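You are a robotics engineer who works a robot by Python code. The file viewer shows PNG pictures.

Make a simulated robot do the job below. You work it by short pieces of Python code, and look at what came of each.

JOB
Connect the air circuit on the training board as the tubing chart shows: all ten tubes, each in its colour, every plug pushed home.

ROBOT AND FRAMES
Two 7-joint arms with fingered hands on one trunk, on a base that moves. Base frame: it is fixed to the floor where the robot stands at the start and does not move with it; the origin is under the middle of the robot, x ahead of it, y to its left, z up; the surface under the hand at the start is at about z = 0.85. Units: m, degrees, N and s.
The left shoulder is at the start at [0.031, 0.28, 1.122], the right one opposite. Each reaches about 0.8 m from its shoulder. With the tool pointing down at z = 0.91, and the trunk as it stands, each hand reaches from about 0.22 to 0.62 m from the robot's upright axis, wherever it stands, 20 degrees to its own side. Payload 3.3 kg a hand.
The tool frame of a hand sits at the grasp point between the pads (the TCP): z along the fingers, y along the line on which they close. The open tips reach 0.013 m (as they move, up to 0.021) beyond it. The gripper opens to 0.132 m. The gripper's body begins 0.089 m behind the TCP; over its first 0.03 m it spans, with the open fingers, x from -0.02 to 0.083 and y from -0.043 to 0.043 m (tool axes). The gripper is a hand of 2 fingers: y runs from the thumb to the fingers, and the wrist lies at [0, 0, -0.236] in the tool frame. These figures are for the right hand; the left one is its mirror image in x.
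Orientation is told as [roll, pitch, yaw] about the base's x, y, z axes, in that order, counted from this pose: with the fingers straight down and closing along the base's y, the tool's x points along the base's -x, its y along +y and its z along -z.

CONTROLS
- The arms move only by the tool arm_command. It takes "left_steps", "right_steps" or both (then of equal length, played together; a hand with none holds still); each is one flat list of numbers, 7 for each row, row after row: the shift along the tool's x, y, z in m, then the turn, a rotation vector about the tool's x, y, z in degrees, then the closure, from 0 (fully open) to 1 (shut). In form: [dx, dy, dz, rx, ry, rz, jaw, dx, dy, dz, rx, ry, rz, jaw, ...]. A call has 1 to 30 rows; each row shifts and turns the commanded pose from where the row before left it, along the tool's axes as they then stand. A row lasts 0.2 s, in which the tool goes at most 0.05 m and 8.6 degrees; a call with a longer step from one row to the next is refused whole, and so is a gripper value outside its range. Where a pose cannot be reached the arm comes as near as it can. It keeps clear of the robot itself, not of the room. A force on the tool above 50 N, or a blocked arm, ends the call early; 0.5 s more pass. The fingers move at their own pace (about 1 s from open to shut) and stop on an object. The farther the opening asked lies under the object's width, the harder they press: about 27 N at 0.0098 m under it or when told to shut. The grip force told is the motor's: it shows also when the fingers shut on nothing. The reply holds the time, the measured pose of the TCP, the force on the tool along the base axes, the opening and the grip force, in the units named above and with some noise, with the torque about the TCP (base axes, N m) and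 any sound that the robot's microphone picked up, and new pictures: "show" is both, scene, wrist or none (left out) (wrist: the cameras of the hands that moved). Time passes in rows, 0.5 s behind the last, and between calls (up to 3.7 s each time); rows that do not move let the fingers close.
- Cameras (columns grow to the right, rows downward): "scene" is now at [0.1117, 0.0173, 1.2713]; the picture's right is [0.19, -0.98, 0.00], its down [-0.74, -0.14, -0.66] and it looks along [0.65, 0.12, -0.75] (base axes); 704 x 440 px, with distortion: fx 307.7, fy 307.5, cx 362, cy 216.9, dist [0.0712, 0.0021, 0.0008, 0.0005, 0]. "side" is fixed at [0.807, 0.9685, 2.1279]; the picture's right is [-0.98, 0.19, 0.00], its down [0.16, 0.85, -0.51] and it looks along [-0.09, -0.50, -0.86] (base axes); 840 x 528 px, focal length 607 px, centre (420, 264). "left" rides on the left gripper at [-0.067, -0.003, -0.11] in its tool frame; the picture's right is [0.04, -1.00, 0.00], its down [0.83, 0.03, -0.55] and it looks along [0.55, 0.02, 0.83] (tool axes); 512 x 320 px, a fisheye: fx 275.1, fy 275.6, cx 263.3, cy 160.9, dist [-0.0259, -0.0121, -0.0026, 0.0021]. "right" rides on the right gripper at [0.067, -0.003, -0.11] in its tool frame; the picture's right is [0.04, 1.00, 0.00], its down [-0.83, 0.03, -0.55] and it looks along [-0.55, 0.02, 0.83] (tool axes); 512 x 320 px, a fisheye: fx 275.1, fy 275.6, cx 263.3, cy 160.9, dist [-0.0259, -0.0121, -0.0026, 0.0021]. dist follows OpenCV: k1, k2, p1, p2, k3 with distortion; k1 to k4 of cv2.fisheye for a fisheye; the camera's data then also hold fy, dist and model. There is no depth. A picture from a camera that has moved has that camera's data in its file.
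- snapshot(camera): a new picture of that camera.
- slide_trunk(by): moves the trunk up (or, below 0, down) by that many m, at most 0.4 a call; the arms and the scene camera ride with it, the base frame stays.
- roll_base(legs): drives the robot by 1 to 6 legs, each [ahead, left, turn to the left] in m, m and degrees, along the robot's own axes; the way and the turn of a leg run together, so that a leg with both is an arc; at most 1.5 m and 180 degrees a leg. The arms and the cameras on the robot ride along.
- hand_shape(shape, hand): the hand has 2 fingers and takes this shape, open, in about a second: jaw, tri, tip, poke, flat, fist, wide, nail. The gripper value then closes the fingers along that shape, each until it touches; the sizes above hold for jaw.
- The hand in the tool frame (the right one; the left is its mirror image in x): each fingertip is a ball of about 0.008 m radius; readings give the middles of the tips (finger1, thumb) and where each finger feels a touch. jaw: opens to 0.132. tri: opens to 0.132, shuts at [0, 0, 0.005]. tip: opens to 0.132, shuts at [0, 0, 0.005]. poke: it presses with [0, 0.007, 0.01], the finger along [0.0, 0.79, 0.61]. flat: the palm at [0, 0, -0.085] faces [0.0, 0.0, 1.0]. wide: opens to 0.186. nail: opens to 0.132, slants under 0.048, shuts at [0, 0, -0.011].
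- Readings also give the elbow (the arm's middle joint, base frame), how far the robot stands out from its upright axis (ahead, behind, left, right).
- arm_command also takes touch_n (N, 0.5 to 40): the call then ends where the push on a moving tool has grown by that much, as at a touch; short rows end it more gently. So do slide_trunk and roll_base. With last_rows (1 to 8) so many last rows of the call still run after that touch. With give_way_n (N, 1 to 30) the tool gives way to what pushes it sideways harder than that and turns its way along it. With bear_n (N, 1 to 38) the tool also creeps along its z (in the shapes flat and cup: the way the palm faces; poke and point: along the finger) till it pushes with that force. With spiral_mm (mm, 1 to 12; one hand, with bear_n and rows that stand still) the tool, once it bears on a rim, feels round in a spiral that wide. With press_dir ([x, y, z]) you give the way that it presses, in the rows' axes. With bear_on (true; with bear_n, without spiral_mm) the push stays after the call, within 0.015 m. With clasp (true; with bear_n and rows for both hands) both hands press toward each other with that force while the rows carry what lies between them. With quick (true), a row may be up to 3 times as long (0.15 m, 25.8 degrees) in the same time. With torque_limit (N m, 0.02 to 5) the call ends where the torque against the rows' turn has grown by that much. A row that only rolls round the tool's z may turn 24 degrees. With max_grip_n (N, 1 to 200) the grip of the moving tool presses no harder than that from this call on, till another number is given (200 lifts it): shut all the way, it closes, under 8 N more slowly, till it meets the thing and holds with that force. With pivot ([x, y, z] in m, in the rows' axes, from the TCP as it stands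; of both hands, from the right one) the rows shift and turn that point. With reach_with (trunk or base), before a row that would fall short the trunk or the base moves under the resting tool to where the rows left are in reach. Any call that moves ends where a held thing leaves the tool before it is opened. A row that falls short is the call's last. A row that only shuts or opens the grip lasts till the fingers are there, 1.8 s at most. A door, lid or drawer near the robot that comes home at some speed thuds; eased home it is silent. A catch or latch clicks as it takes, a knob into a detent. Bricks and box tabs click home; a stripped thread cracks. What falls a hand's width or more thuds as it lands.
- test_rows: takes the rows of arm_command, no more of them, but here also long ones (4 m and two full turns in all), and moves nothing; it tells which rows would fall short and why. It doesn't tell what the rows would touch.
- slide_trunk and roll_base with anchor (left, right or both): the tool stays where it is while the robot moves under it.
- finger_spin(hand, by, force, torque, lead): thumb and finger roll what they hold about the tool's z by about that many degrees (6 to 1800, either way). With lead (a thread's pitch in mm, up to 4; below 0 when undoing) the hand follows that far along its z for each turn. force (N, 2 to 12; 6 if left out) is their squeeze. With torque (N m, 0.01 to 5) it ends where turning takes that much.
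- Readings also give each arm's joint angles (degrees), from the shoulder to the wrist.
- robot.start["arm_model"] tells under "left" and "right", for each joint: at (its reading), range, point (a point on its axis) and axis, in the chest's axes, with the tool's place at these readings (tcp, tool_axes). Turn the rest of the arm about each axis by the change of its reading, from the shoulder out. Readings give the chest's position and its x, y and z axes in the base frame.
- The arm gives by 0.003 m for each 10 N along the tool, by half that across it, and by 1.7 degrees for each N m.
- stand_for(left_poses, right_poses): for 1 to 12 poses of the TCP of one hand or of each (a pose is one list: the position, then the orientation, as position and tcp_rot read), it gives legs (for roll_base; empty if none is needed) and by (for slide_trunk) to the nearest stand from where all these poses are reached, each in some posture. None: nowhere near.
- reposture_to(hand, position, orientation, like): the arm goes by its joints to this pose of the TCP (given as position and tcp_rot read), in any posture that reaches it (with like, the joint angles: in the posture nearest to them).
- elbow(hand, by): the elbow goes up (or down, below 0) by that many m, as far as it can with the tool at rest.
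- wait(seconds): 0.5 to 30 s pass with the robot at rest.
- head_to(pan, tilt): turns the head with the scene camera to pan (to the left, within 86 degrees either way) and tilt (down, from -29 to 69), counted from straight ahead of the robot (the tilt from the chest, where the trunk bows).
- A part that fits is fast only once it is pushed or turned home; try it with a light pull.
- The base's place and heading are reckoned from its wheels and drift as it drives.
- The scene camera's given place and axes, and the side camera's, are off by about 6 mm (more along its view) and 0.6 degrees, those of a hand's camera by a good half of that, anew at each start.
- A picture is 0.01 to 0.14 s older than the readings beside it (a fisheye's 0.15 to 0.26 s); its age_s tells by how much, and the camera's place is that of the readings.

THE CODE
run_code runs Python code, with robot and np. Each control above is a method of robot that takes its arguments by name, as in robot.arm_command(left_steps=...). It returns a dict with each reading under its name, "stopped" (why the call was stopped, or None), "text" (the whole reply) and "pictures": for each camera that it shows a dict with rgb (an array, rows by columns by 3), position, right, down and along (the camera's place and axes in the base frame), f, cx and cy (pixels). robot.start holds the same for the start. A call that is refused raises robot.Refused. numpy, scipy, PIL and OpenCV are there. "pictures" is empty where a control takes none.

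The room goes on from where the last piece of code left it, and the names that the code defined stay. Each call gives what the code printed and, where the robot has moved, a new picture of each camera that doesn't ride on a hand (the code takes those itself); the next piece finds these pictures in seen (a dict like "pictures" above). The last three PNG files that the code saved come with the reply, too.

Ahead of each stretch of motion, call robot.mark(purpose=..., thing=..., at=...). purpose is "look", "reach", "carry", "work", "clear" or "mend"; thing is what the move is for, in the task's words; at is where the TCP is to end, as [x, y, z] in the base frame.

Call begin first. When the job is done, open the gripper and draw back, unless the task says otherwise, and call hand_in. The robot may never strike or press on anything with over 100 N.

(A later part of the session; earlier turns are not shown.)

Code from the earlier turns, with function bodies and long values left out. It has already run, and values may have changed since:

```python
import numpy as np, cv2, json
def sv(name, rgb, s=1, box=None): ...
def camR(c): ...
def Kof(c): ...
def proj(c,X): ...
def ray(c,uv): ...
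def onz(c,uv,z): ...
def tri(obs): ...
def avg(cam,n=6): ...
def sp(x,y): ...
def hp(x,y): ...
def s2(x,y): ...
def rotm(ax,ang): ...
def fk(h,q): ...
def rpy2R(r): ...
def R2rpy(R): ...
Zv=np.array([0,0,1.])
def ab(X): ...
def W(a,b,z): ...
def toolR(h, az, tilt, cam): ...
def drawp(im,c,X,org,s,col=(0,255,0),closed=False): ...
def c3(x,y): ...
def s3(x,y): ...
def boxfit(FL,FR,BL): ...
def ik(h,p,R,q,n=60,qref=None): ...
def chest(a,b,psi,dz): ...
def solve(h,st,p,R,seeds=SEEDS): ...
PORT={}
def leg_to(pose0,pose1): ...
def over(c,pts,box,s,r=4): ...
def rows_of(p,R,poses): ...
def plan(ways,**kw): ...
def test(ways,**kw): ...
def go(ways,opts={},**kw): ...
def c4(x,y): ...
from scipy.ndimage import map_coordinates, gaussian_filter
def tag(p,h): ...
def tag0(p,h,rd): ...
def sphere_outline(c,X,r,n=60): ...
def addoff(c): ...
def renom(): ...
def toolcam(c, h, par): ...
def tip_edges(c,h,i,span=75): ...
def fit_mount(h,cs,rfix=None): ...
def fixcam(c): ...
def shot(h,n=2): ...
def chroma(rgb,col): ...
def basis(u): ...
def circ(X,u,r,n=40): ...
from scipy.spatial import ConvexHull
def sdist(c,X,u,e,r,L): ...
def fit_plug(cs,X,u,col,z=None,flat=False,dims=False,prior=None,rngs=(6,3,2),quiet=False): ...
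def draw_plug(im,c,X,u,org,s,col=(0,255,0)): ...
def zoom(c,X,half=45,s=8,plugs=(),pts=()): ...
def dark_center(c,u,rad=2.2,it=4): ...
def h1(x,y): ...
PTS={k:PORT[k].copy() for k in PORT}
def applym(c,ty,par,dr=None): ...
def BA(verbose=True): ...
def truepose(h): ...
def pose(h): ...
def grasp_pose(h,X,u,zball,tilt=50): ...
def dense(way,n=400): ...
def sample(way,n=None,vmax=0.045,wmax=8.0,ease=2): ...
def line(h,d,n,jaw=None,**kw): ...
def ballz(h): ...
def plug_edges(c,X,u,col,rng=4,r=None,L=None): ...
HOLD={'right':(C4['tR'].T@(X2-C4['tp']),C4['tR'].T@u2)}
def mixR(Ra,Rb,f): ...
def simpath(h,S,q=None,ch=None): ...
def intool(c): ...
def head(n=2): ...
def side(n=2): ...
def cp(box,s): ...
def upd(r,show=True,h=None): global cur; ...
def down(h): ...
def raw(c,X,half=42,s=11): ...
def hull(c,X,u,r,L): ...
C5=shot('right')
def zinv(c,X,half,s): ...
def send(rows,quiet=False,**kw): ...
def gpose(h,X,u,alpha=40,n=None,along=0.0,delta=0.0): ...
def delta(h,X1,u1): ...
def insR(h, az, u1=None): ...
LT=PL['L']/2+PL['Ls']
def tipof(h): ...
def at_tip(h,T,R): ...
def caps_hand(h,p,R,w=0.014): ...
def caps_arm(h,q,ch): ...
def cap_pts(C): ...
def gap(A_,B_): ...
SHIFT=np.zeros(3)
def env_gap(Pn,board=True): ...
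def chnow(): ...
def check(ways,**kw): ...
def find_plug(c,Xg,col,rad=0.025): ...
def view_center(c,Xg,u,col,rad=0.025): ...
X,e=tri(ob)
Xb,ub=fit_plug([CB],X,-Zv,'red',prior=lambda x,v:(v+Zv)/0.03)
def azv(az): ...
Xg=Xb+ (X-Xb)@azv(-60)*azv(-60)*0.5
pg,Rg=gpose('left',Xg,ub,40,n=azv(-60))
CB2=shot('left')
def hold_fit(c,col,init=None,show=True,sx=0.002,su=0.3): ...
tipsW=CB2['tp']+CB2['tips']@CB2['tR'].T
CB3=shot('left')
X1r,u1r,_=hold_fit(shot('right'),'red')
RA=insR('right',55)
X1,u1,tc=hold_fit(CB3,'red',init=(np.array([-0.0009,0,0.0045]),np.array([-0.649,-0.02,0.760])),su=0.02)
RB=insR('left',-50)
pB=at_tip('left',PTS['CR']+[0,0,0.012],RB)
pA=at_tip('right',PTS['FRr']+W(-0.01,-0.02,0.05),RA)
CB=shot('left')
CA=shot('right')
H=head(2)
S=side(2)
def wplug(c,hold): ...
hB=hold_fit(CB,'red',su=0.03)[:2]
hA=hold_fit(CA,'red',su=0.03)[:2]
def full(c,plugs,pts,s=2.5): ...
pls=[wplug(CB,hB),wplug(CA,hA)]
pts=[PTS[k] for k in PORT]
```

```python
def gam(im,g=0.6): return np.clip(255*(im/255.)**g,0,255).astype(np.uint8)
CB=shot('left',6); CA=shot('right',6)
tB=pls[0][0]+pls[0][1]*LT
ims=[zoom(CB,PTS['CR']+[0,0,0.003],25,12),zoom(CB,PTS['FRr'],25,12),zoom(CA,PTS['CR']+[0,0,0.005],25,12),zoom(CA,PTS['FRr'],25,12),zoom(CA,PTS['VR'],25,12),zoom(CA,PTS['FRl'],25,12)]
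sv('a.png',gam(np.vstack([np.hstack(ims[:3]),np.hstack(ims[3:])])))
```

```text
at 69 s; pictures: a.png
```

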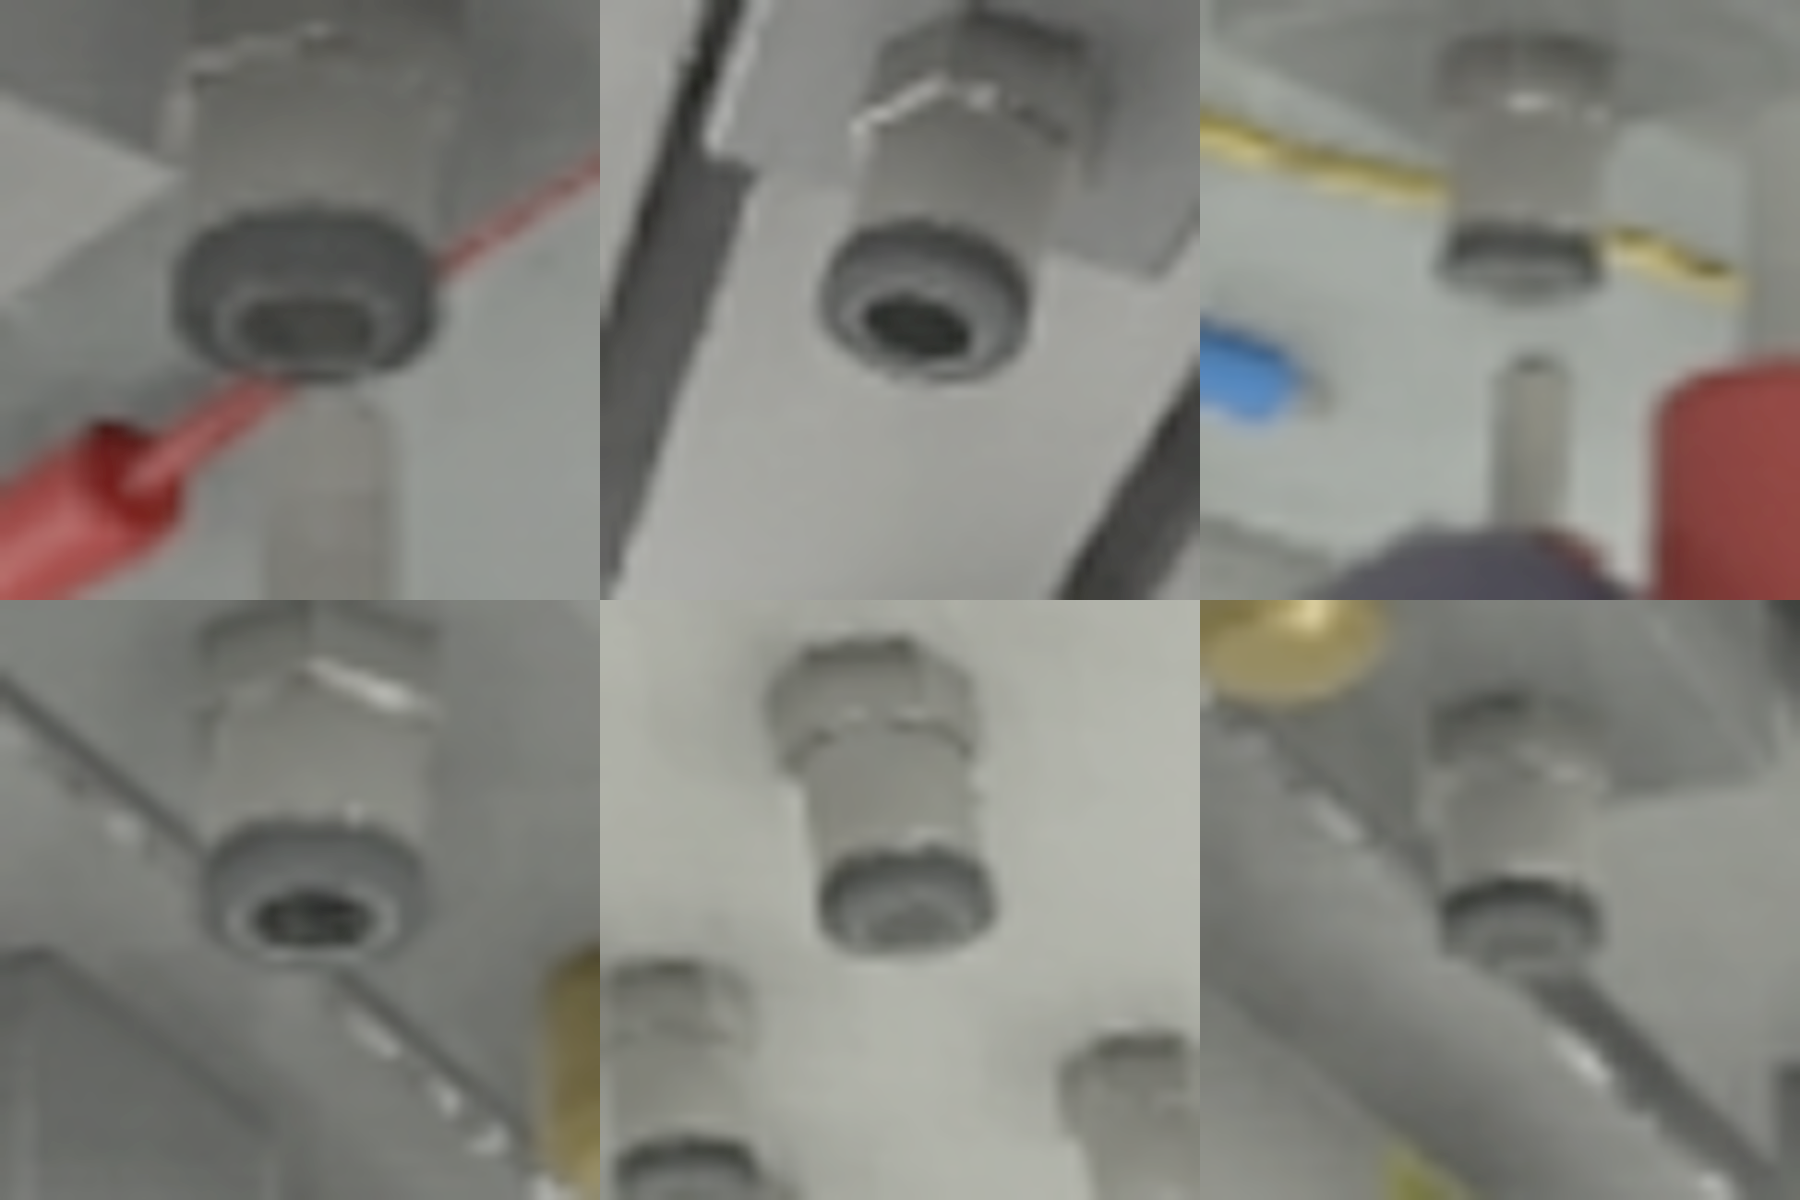

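```python
from scipy.optimize import minimize
def collar(c,T,n=48,r=0.0057):
    pts=proj(c,np.vstack([circ(T-Zv*(0.0015+s*(0.0015-d1)),Zv,r-d2)[:-1] for s in(-1,1) for d1,d2 in((0,.001),(.0003,.0003),(.001,0))])); V=pts[ConvexHull(pts).vertices]
    V2=np.vstack([V,V[:1]]); cs=np.r_[0,np.cumsum(np.linalg.norm(np.diff(V2,axis=0),axis=1))]; s=np.linspace(0,cs[-1],n,endpoint=False)
    f=lambda s: np.c_[np.interp(s%cs[-1],cs,V2[:,0]),np.interp(s%cs[-1],cs,V2[:,1])]
    p=f(s); t=f(s+0.5)-f(s-0.5); t/=np.linalg.norm(t,axis=1)[:,None]; return p,np.c_[t[:,1],-t[:,0]]
def port_px(c,T,rng=0.005):
    if '_lg' not in c or c.get('_lgid')!=id(c['rgb']):
        c['_lg']=np.log(cv2.GaussianBlur(c['rgb'].astype(np.float32).max(2),(0,0),0.5)+15); c['_lgid']=id(c['rgb'])
    g=c['_lg']; p,nr=collar(c,T); sc=c['f']/np.linalg.norm(T-c['position'])
    def score(D):
        q=p[None]+D[:,None,:]; v=[map_coordinates(g,[(q+k*nr)[...,1],(q+k*nr)[...,0]],order=1,mode='nearest') for k in(-0.8,0.8)]
        return np.tanh((v[1]-v[0])/0.3).mean(1)
    R_=max(2.5,rng*sc); gx=np.arange(-R_,R_+.01,0.5); D=np.array([[x,y] for x in gx for y in gx]); d=D[score(D).argmax()]
    gx=np.arange(-0.6,0.61,0.1); D=d+np.array([[x,y] for x in gx for y in gx]); s=score(D); w=np.maximum(s-(s.max()-0.02),0); d=w@D/w.sum()
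    return proj(c,T)[0]+d,s.max()
def draw_port(im,c,T,uv,org,s):
    p,_=collar(c,T); d=uv-proj(c,T)[0]
    cv2.polylines(im,[((p+d-org+.5)*s-.5).round().astype(np.int32)],True,(0,255,255),1,cv2.LINE_AA); cv2.circle(im,tuple(((uv-org+.5)*s-.5).round().astype(int).tolist()),2,(0,255,255),1)
def zorg(c,X,half):
    q=proj(c,X)[0].round().astype(int); H_,W_=c['rgb'].shape[:2]; return np.array([int(np.clip(q[0]-half,0,W_-2*half)),int(np.clip(q[1]-half,0,H_-2*half))])
def visible(c,X,m=8):
    q=proj(c,X)[0]; H_,W_=c['rgb'].shape[:2]; return (X-c['position'])@c['along']>0.03 and m<q[0]<W_-m and m<q[1]<H_-m
tiles=[]; NEW=[]
C5f=fixcam(C5['raw'])
for nm,c in (('CB',CB),('CA',CA),('CB2',CB2),('C5',C5f)):
    for k in PORT:
        T=PTS[k]+[0,0,0.0015]
        if visible(c,T) and np.linalg.norm(T-c['position'])<0.36:
            uv,s=port_px(c,T); NEW.append((nm,k,uv,s)); im=gam(zoom(c,T,16,6)); draw_port(im,c,T,uv,zorg(c,T,16),6)
            cv2.putText(im,'%s %s %.2f'%(nm,k,s),(2,14),0,0.5,(255,255,0),1); tiles.append(im)
def grid(t,n):
    t=list(t)+[t[0]*0]*(-len(t)%n); return np.vstack([np.hstack(t[i:i+n]) for i in range(0,len(t),n)])
sv('a.png',grid(tiles,8))
```

```text
at 69 s; pictures: a.png
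```

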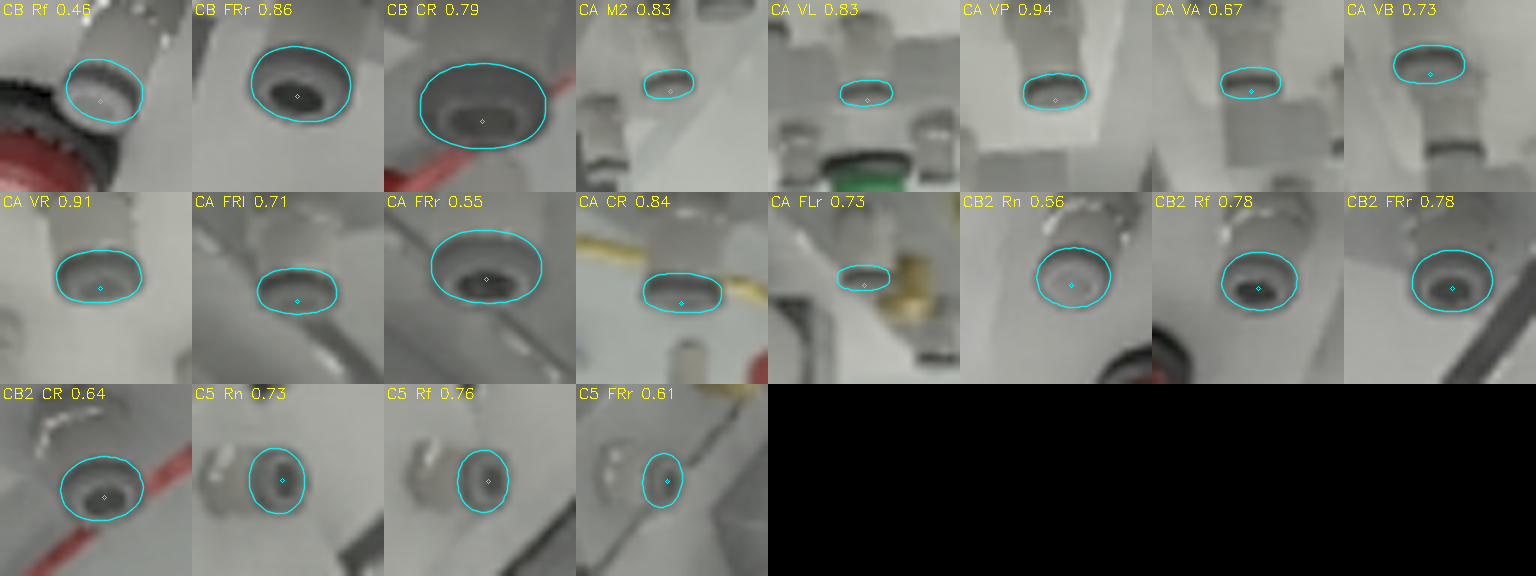

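```python
def stem_px(c,T,u,rng=0.003):
    port_px(c,T,0.0) if '_lg' not in c else None
    g=c['_lg']; v=T-c['position']; sc=c['f']/np.linalg.norm(v); side_=np.cross(u,v); side_/=np.linalg.norm(side_)
    ls=np.linspace(0.0015,0.0085,12); E=[]
    for sg in(-1,1):
        p=proj(c,T-np.outer(ls,u)+sg*0.0025*side_); q=proj(c,T-np.outer(ls,u)+sg*0.0035*side_); nr=q-p; nr/=np.linalg.norm(nr,axis=1)[:,None]; E.append((p,nr))
    lat=E[1][1].mean(0); lat/=np.linalg.norm(lat); ts=np.arange(-max(2,rng*sc),max(2,rng*sc)+.01,0.1); tot=0
    for p,nr in E:
        q=p[None]+ts[:,None,None]*lat; vv=[map_coordinates(g,[(q+k*nr)[...,1],(q+k*nr)[...,0]],order=1,mode='nearest') for k in(-0.8,0.8)]
        tot=tot+np.sqrt(np.abs(np.tanh((vv[1]-vv[0])/0.2)).mean(1)+1e-3)
    w=np.maximum(tot-(tot.max()-0.03),0)*(np.abs(ts-ts[tot.argmax()])<1); return proj(c,T)[0]+lat*(w@ts)/w.sum(),tot.max()/2
def aim(h,k,own,oth,hold,use_other=True,show=True):
    X,u=wplug(own,hold); T=X+u*LT; P0=PTS[k]+SHIFT+[0,0,0.0015]; tiles=[]; rows=[]; rhs=[]
    for c,wt in ((own,1),(oth,1)):
        if c is None: continue
        if not visible(c,P0): print('port not in view'); continue
        pu,s1=port_px(c,P0); su,s2=stem_px(c,T,u); dp,ds=ray(c,pu)[0],ray(c,su)[0]
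        D=np.linalg.norm((P0-c['position'])[:2]); lat=np.cross(Zv,dp); lat/=np.linalg.norm(lat)
        off=-(ds@lat)/np.linalg.norm(ds[:2])*D   # port minus tip, across this view
        rows.append(lat[:2]); rhs.append(off)
        Pz=onz(c,pu,P0[2])[0]; Tt=c['position']+ds*np.linalg.norm(T-c['position'])
        print(c['hand'],'across %.1f mm'%(off*1000),'scores %.2f %.2f'%(s1,s2),'stem shift px',(su-proj(c,T)[0]).round(1),'port-by-height minus tip',(ab(Pz-Tt)*1000).round(1))
        M=(T+P0)/2; im=gam(zoom(c,M,30,9)); o=zorg(c,M,30); draw_port(im,c,P0,pu,o,9); V,_=hull(c,T-u*0.006,u,0.0025,0.012)
        cv2.polylines(im,[((V+su-proj(c,T)[0]-o+.5)*9-.5).round().astype(np.int32)],True,(0,255,0),1,cv2.LINE_AA); tiles.append(im)
        if c is own: single=Pz-Tt; ownray=dp
    if len(rows)==2 and use_other:
        d=np.linalg.solve(np.array(rows),np.array(rhs)); Pxy=T[:2]+d; t=np.linalg.norm(Pxy-own['position'][:2])/np.linalg.norm(ownray[:2]); d=np.r_[d,own['position'][2]+t*ownray[2]-T[2]]
    else: d=single
    print('offset (a,b,z) mm',(ab(d)*1000).round(1),'port',ab(T+d),'tilt',ab(u).round(3))
    if show: sv('a.png',np.hstack(tiles))
    return d
d=aim('left','CR',CB,CA,hB)
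```

```text
left across -1.1 mm scores 0.79 0.64 stem shift px [-0.2  0. ] port-by-height minus tip [ 2.6 -5.1 -8.9]
right across -1.6 mm scores 0.84 0.91 stem shift px [1.5 0.1] port-by-height minus tip [ 3.3  1.6 -8.9]
offset (a,b,z) mm [ 0.3 -2.1 -6.6] port [0.5885 0.5423 0.9193] tilt [-0.016  0.009 -1.   ]
at 69 s; pictures: a.png
```

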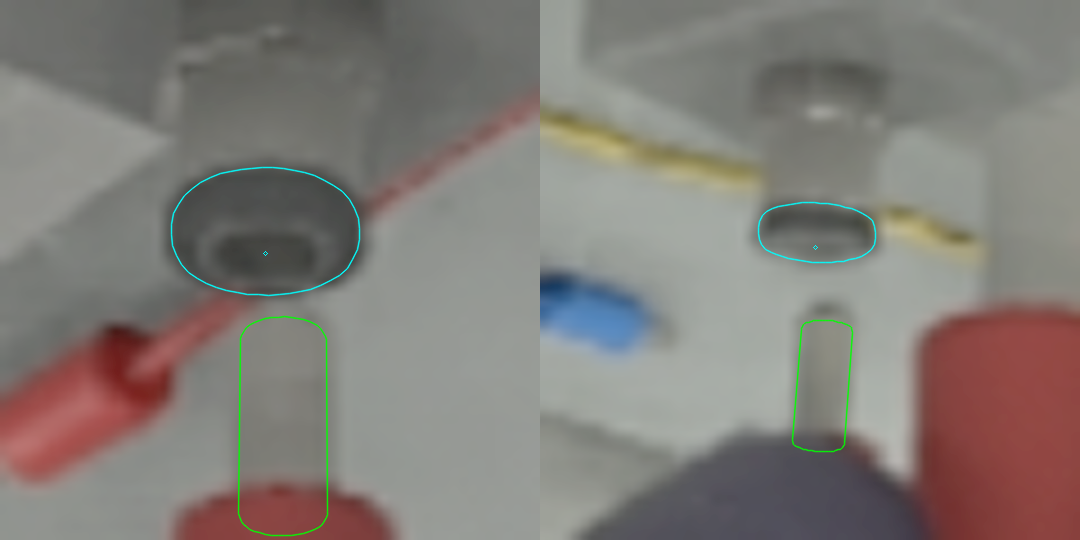

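```python
robot.mark(purpose='work',thing='red plug into the CYLINDER right port',at=list(PTS['CR']+[0,0,0.018]))
p,R=pose('left'); z0=p[2]
st=[np.r_[d[:2],-0.002]]+[np.array([0,0,-0.002])]*9
r=send({'left':np.array([list(R.T@s)+[0,0,0,1] for s in st])},touch_n=5)
print('down',round((z0-pose('left')[0][2])*1000,1))
CB=shot('left'); CA=shot('right'); hB2=hold_fit(CB,'red',su=0.05)[:2]
sv('a.png',gam(np.hstack([zoom(CB,PTS['CR']+[0,0,0.012],45,7),zoom(CA,PTS['CR']+[0,0,0.012],35,9)])))
```

```text
t 71.7 stopped: stopped in row 9 (left hand): the force on the tool changed by as much as was asked; the commanded pose now lies on the row's line, as far along as the tool got []
  left ab [0.588  0.5431 0.942 ] F [0.7, 0.5, 0.1] w 0.0096 14.3 tips [[-0.3, 11.8, 4.8], [0.1, -12.0, 4.1]] touch [[0.0002, 0.0063, 0.0037], [0.0003, -0.0059, 0.0038]] q [78.0, 17.0, -107.0, 86.0, -27.0, -20.0, 10.0]
down 13.6
left in tool [-1.5 -0.5  3.5] alpha 41.5 side -0.8 delta -2.2 ahead -0.3 tip [-17.4  -0.8  21.5]
at 72 s; pictures: scene, side, a.png
```

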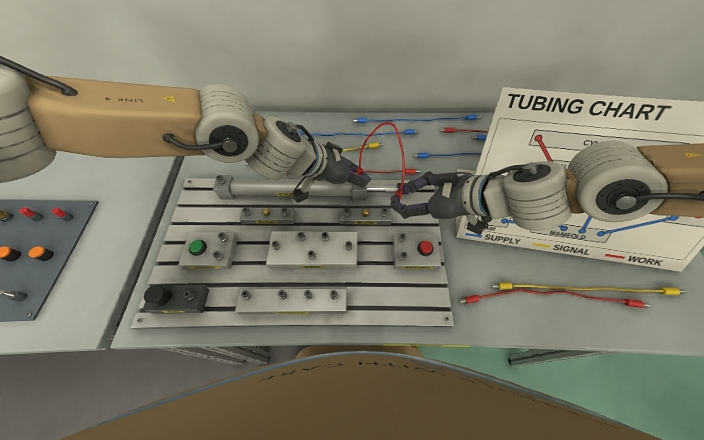

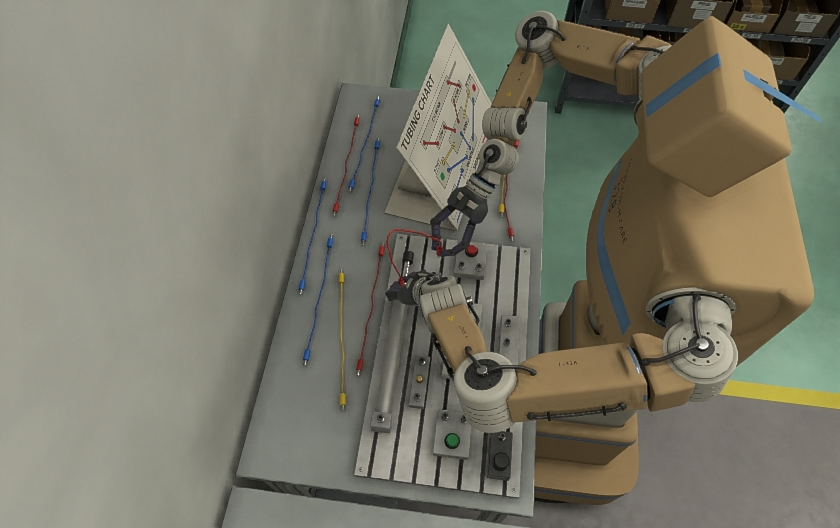

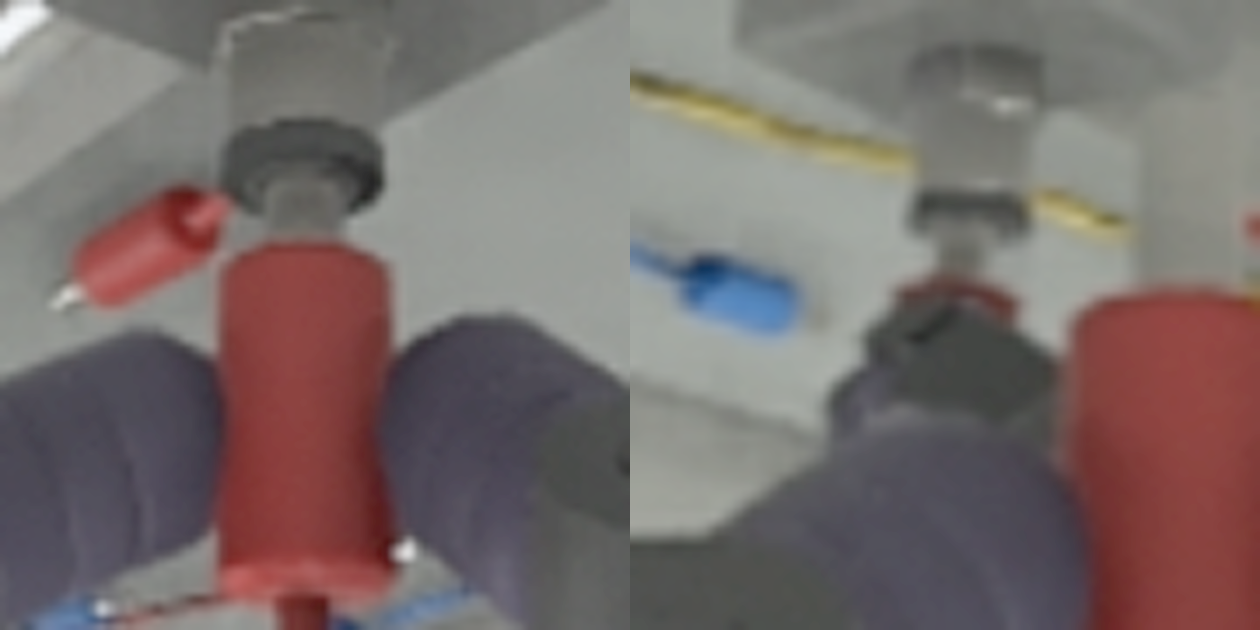

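```python
z1=pose('left')[0][2]
r=send({'left':np.array([[0,0,0,0,0,0,1.0]]*5)},bear_n=10,press_dir=down('left'))
print('down',round((z1-pose('left')[0][2])*1000,1))
CB=shot('left'); CA=shot('right'); hB2=hold_fit(CB,'red',su=0.05)[:2]
sv('a.png',gam(np.hstack([zoom(CB,PTS['CR']+[0,0,0.012],45,7),zoom(CA,PTS['CR']+[0,0,0.012],35,9)])))
```

```text
t 73.0 stopped: None []
  left ab [0.5882 0.5417 0.9386] F [0.0, 0.9, 10.7] w 0.0103 15.3 tips [[0.2, 12.2, 4.3], [0.6, -10.8, 4.0]] touch [[0.0001, 0.0069, 0.0039], [0.0001, -0.0053, 0.0043]] q [77.0, 17.0, -107.0, 85.0, -26.0, -20.0, 9.0]
down 2.1
left in tool [-0.8 -0.4  2.4] alpha 41.9 side -0.9 delta -2.4 ahead -1.5 tip [-16.9  -0.8  20.3]
at 73 s; pictures: scene, side, a.png
```

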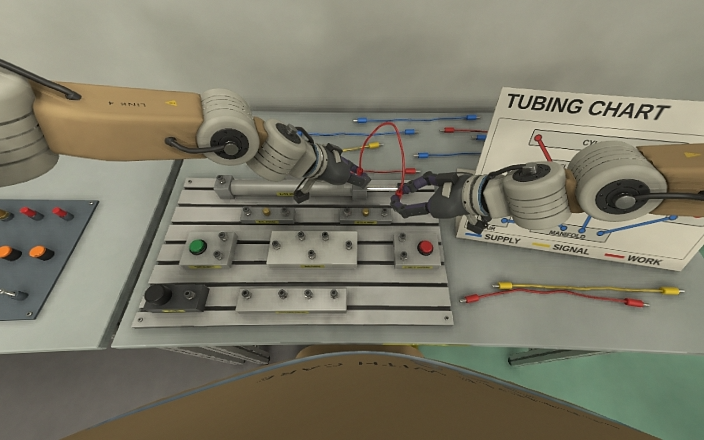

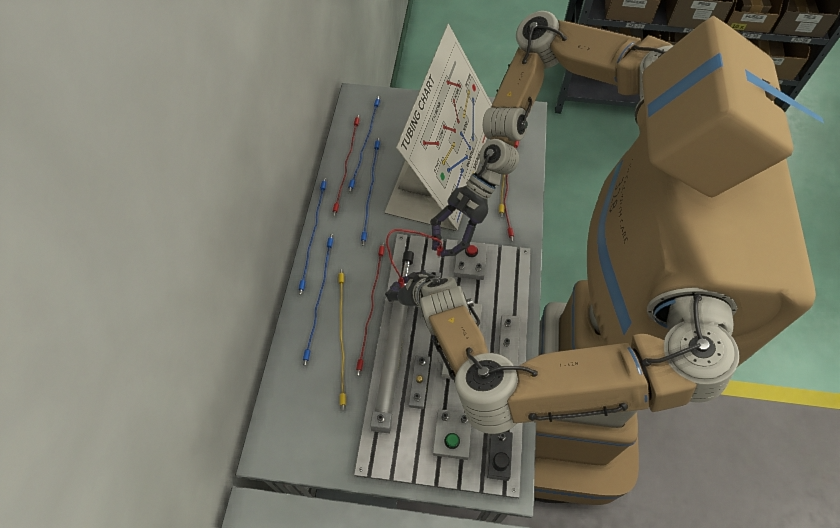

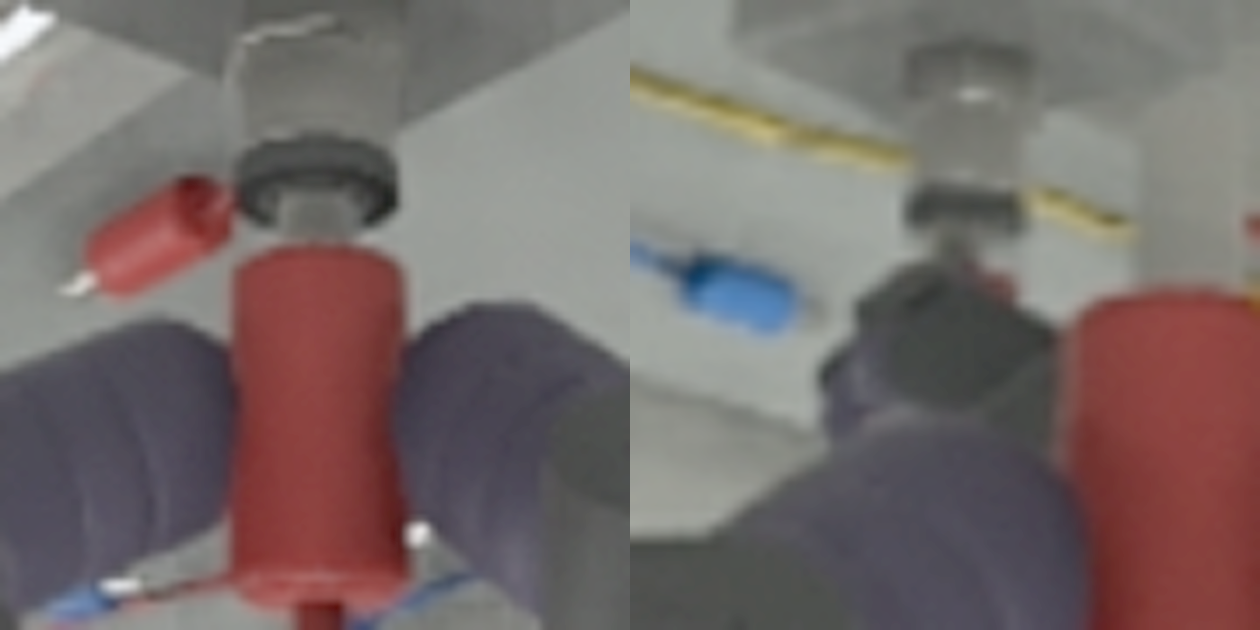

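```python
r=send({'left':np.array([[0,0,0,0,0,0,1.0]]*7)},bear_n=16,press_dir=down('left'),max_grip_n=24)
print('down',round((z1-pose('left')[0][2])*1000,1))
CB=shot('left'); CA=shot('right'); hB2=hold_fit(CB,'red',su=0.05)[:2]
sv('a.png',gam(np.hstack([zoom(CB,PTS['CR']+[0,0,0.012],45,7),zoom(CA,PTS['CR']+[0,0,0.012],35,9)])))
```

```text
t 74.8 stopped: None ['heard: snap']
  left ab [0.5882 0.5417 0.9333] F [-0.1, 1.6, 10.3] w 0.0107 24.6 tips [[-0.7, 11.0, 4.6], [0.6, -10.8, 4.0]] touch [[0.0004, 0.0064, 0.003], [-0.0012, -0.0054, 0.003]] q [76.0, 16.0, -108.0, 84.0, -25.0, -20.0, 8.0]
down 6.9
left in tool [-1.3 -0.4  1.1] alpha 41.4 side -1.2 delta -3.7 ahead -2.1 tip [-17.3  -0.9  19.2]
at 75 s; pictures: scene, side, a.png
```

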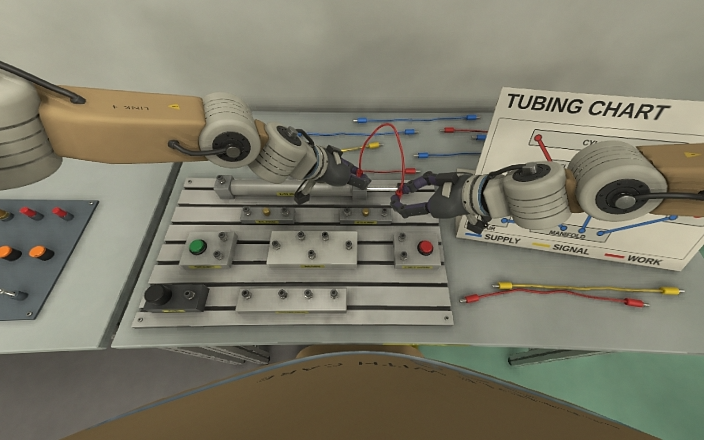

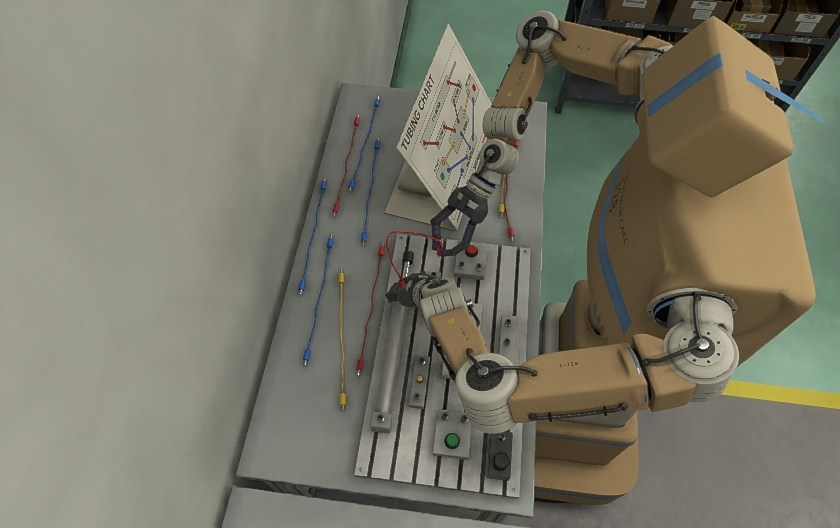

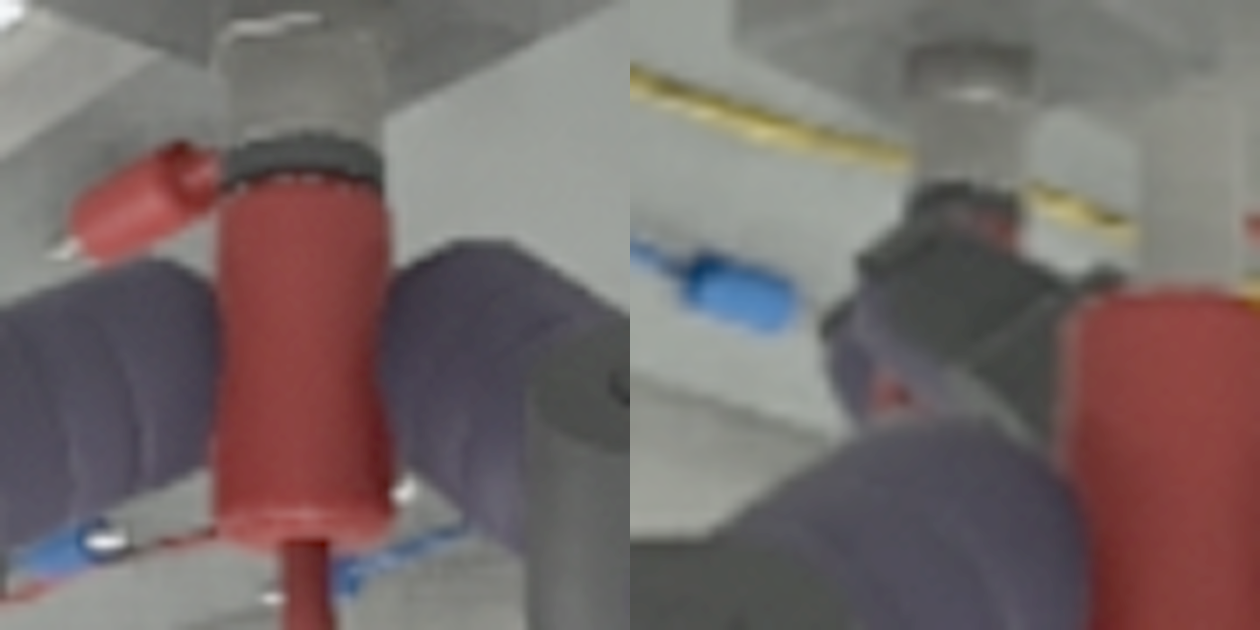

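```python
z2=pose('left')[0][2]
r=send({'left':np.array([[0,0,0,0,0,0,1.0]]*4)},bear_n=4,press_dir=[-x for x in down('left')])
print('up',round((pose('left')[0][2]-z2)*1000,1))
CB=shot('left'); hB2=hold_fit(CB,'red',su=0.05)[:2]
sv('a.png',gam(zoom(CB,PTS['CR']+[0,0,0.012],45,6)))
```

```text
t 76.4 stopped: None []
  left ab [0.5873 0.5431 0.9391] F [0.5, 0.7, -4.2] w 0.0087 24.2 tips [[0.2, 10.8, 4.7], [0.0, -11.1, 4.3]] touch [[0.0001, 0.0062, 0.0035], [-0.0015, -0.0062, 0.0045]] q [77.0, 17.0, -107.0, 86.0, -27.0, -20.0, 9.0]
up 5.2
left in tool [-3.3 -0.9  2.2] alpha 40.7 side -0.5 delta -4.5 ahead -0.2 tip [-19.   -1.1  20.4]
at 77 s; pictures: scene, side, a.png
```

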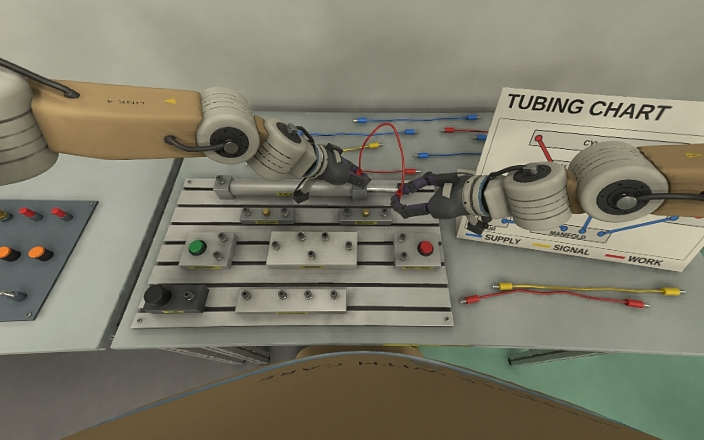

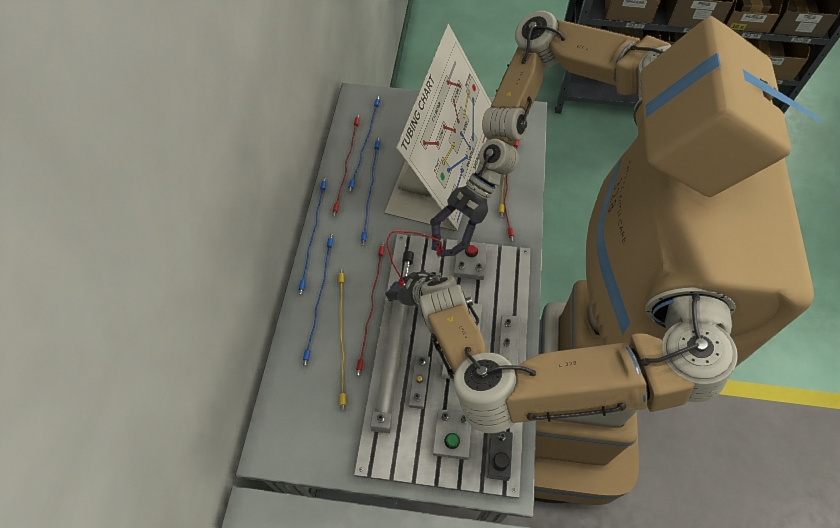

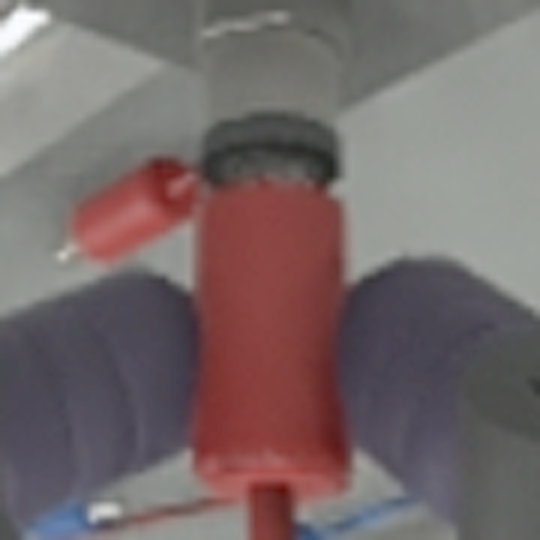

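```python
robot.mark(purpose='clear',thing='red plug in the CYLINDER right port',at=list(PTS['CR']-0.04*azv(-50)+[0,0,0.04]))
p,R=pose('left')
r=send({'left':np.array([list(R.T@np.array([0,0,-0.0035]))+[0,0,0,1],[0,0,0,0,0,0,1],[0,0,0,0,0,0,0.78]])})
CA=shot('right'); hA=hold_fit(CA,'red',su=0.1)[:2]; HOLD['right']=hA
RA=insR('right',55); pA=at_tip('right',PTS['FRr']+[0,0,0.011],RA); p,R=pose('left')
robot.mark(purpose='carry',thing='red plug to the right port of the right FLOW valve',at=list(PTS['FRr']+[0,0,0.015]))
r=go({'right':[(pA,RA,1)],'left':[(p-0.035*azv(-50)+[0,0,0.012],R,0.78)]},vmax=0.025)
CB=shot('left',3); CA=shot('right',3); hA=hold_fit(CA,'red',su=0.05)[:2]
d=aim('right','FRr',CA,CB,hA)
sv('b.png',gam(zoom(CB,PTS['CR']+[0,0,0.012],40,6)))
```

```text
t 78.2 stopped: None []
  left ab [0.5874 0.5423 0.9381] F [0.0, -0.1, -0.3] w 0.0294 0.1 tips [[-0.1, 21.5, 5.5], [-0.2, -23.0, 5.8]] touch None q [77.0, 17.0, -107.0, 85.0, -27.0, -20.0, 9.0]
   meas-cmd left [ 0.2 -0.2  3.3] [-0.02  0.07  0.06]
right in tool [1.7 0.9 6.3] alpha 44.3 side -0.9 delta -0.4 ahead 2.0 tip [18.5  0.5 23.6]
t 79.5 stopped: None []
  left ab [0.565  0.5708 0.9491] F [-0.3, -0.4, 0.3] w 0.0295 0.1 tips [[-0.1, 21.5, 5.5], [-0.2, -23.0, 5.8]] touch None q [78.0, 24.0, -107.0, 96.0, -28.0, -24.0, 10.0]
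  right ab [0.5195 0.4837 0.9378] F [0.9, 0.2, -0.3] w 0.0103 15.2 tips [[0.5, 12.4, 3.8], [0.2, -10.8, 3.5]] touch [[0.0, 0.0067, 0.0035], [-0.0003, -0.0057, 0.0048]] q [72.0, 33.0, -107.0, 106.0, -19.0, -27.0, -4.0]
   meas-cmd right [-0.5 -2.7  0.7] [-0.18 -0.35 -0.22]
   meas-cmd left [0.9 1.6 3.1] [-0.03  0.1  -0.06]
  err right [-0.9 -1.9  0.4] 0.29
  err left [ 0.8  1.9 -0.2] 0.13
right in tool [1.4 1.  6.7] alpha 44.2 side -0.3 delta 0.0 ahead 2.1 tip [18.2  0.8 24. ]
right across 0.1 mm scores 0.57 0.76 stem shift px [0.1 0. ] port-by-height minus tip [-1.  -1.3 -9.9]
left across 0.1 mm scores 0.92 0.59 stem shift px [2.  0.3] port-by-height minus tip [-0.3  2.1 -9.9]
offset (a,b,z) mm [  0.    0.3 -11. ] port [0.5212 0.4875 0.8962] tilt [-0.003  0.005 -1.   ]
at 80 s; pictures: scene, side, a.png, b.png
```

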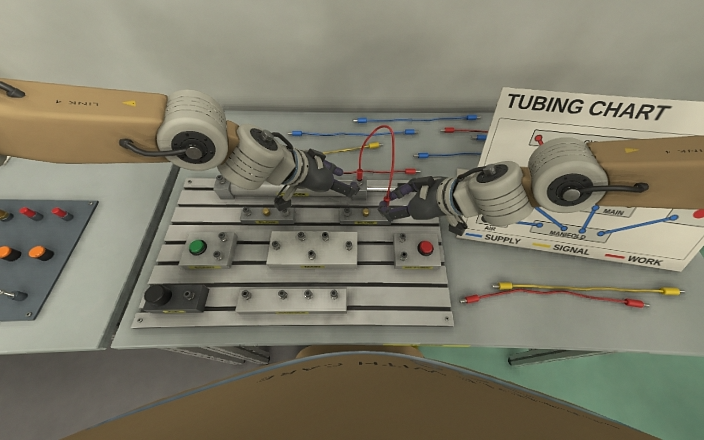

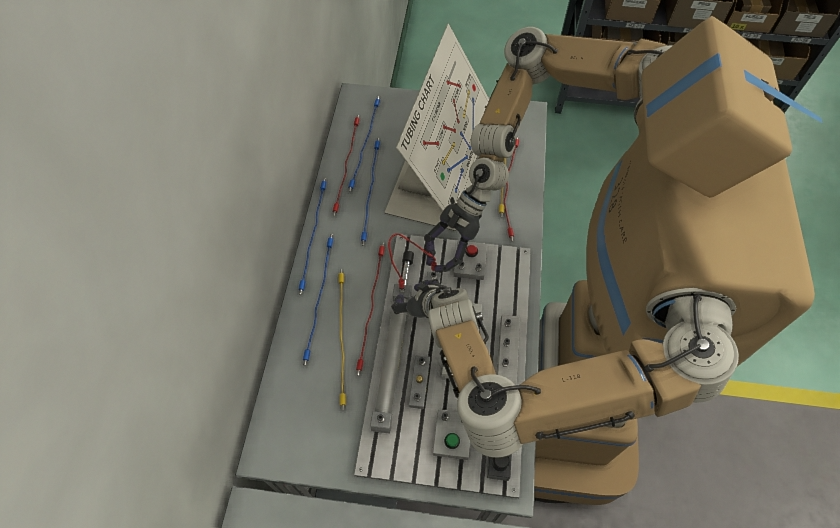

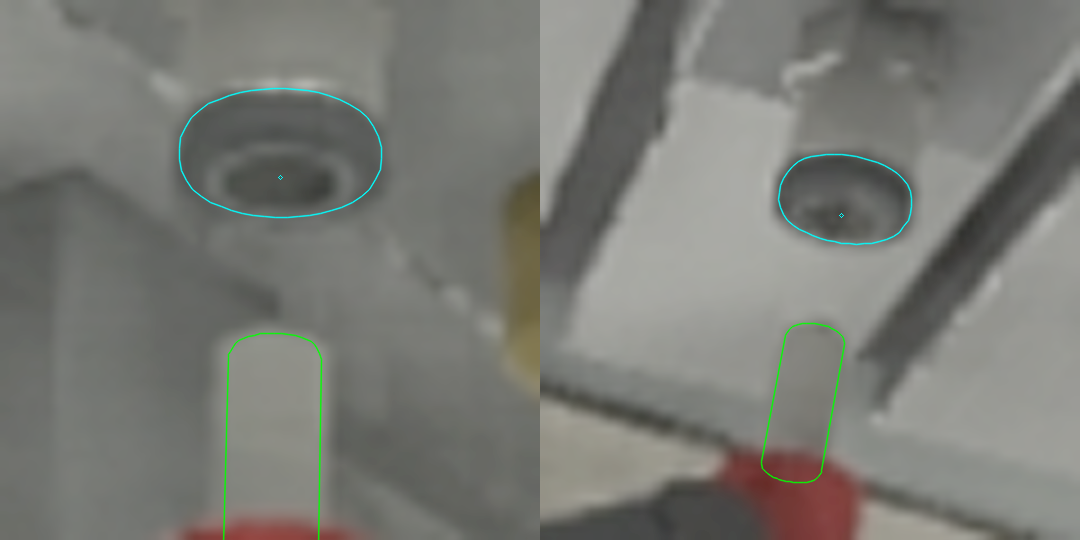

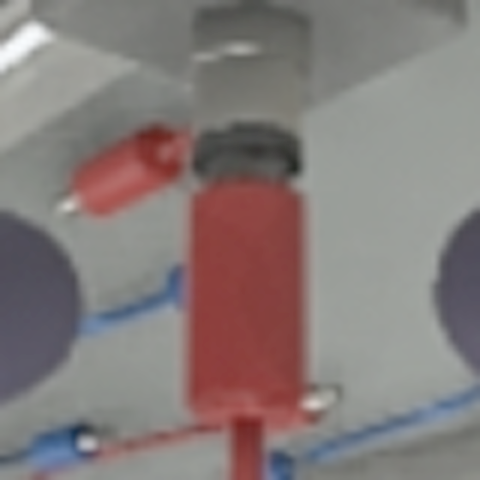

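```python
def insert(h,k,d):
    p,R=pose(h); z0=p[2]; gapz=-d[2]
    st=[np.r_[d[:2],-max(0.001,gapz-0.005)]]+[np.array([0,0,-0.002])]*8
    r=send({h:np.array([list(R.T@s)+[0,0,0,1] for s in st])},touch_n=5)
    dep=z0-pose(h)[0][2]-gapz; print('depth %.1f'%(dep*1000)); return dep
def home(h,F=16,n=7,g=24):
    z=pose(h)[0][2]; r=send({h:np.array([[0,0,0,0,0,0,1.0]]*n)},bear_n=F,press_dir=down(h),max_grip_n=g)
    print('sank %.1f'%((z-pose(h)[0][2])*1000)); return 'snap' in r['text'] or 'click' in r['text']
robot.mark(purpose='work',thing='red plug into the right port of the right FLOW valve',at=list(PTS['FRr']+[0,0,0.018]))
dep=insert('right','FRr',d)
if dep>0.004: print(home('right'))
CB=shot('left'); CA=shot('right'); hold_fit(CA,'red',su=0.05)
ims=[gam(np.hstack([zoom(CA,PTS['FRr']+[0,0,0.012],45,6),zoom(CB,PTS['FRr']+[0,0,0.012],30,9)]))]; sv('a.png',ims[0])
```

```text
t 81.7 stopped: stopped in row 8 (right hand): the force on the tool changed by as much as was asked; the commanded pose now lies on the row's line, as far along as the tool got []
  right ab [0.521  0.485  0.9223] F [0.1, -1.2, -0.8] w 0.0106 16.1 tips [[0.5, 12.4, 3.8], [0.2, -10.8, 3.5]] touch [[0.0002, 0.0077, 0.0043], [0.0003, -0.0052, 0.0043]] q [69.0, 32.0, -107.0, 103.0, -17.0, -27.0, -7.0]
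depth 3.9
right in tool [1.7 0.9 6.3] alpha 46.8 side -1.7 delta -0.4 ahead 2.0 tip [19.3  0.2 22.8]
at 82 s; pictures: scene, side, a.png
```

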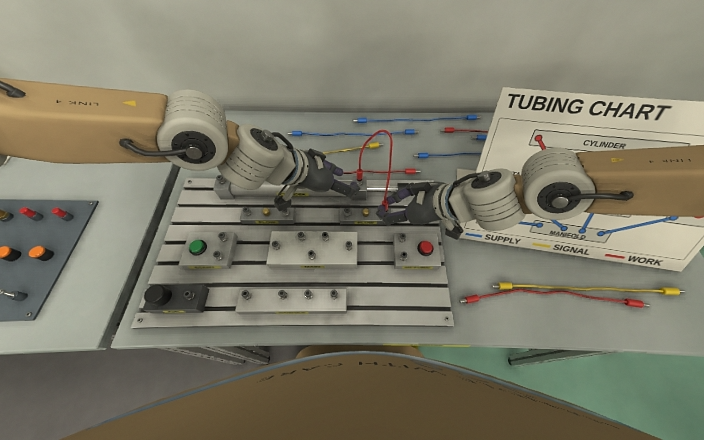

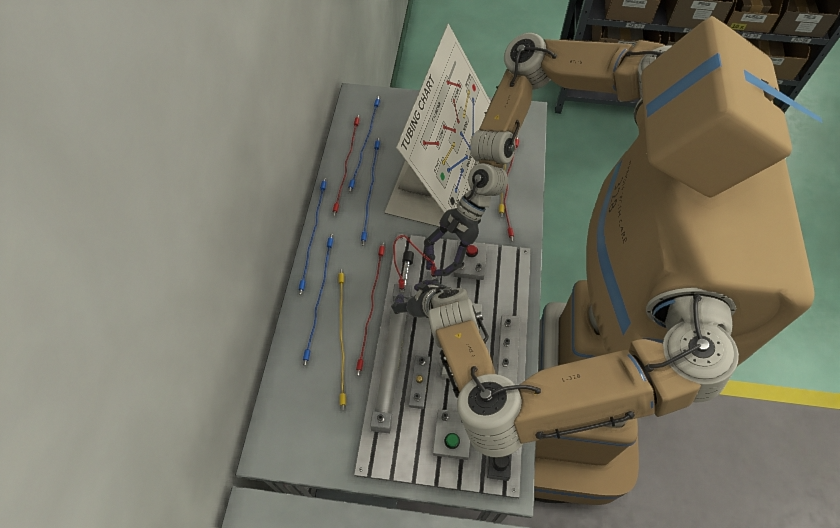

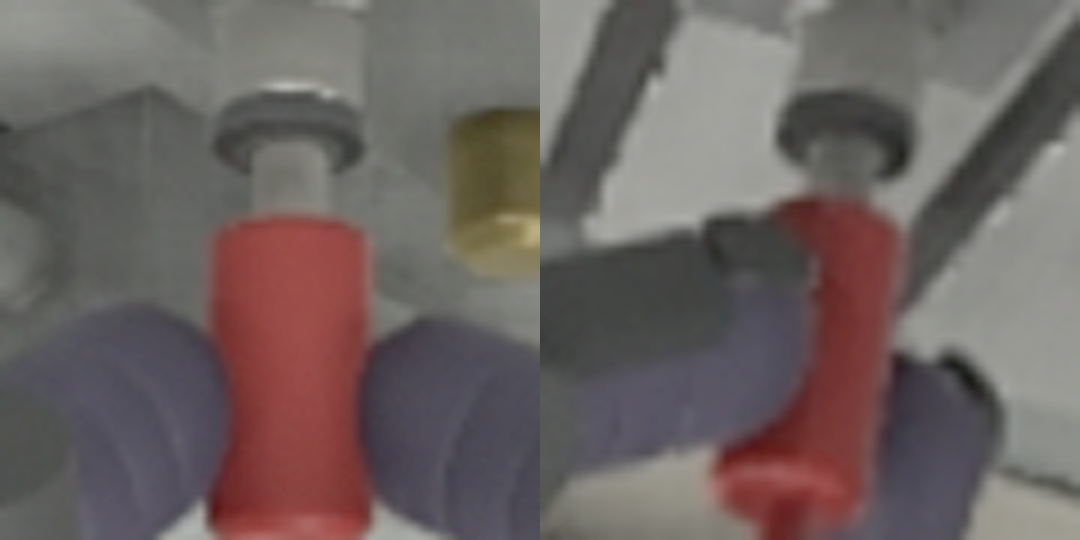

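```python
def bear(h,F,n,up=False):
    z=pose(h)[0][2]; dn=np.array(down(h))*(-1 if up else 1)
    r=send({h:np.array([[0,0,0,0,0,0,1.0]]*n)},bear_n=F,press_dir=list(dn)); print('moved %.1f'%((pose(h)[0][2]-z)*1000)); return r
def look2(h,o,k): return gam(np.vstack([zoom(shot(h),PTS[k]+SHIFT+[0,0,0.006],30,6),zoom(shot(o),PTS[k]+SHIFT+[0,0,0.006],20,9)]))
ok=home('right',16,8); print(ok); ims=[look2('right','left','FRr')]
if ok:
    bear('right',3,4,True); ims.append(look2('right','left','FRr'))
    bear('right',6,3); ims.append(look2('right','left','FRr'))
    robot.mark(purpose='clear',thing='red plug in the FLOW valve',at=list(PTS['FRr']-0.04*azv(55)+[0,0,0.04]))
    send({'right':np.array([[0,0,0,0,0,0,0.78]])}); ims.append(look2('right','left','FRr'))
sv('a.png',np.hstack(ims))
```

```text
t 83.5 stopped: None []
  right ab [0.5221 0.4868 0.92  ] F [-1.9, -2.4, 16.1] w 0.0106 24.3 tips [[0.5, 12.4, 3.8], [-1.3, -10.0, 4.3]] touch [[0.0006, 0.0085, 0.0039], [-0.0006, -0.0045, 0.0035]] q [68.0, 32.0, -107.0, 102.0, -15.0, -26.0, -8.0]
sank 3.6
False
at 84 s; pictures: scene, side, a.png
```

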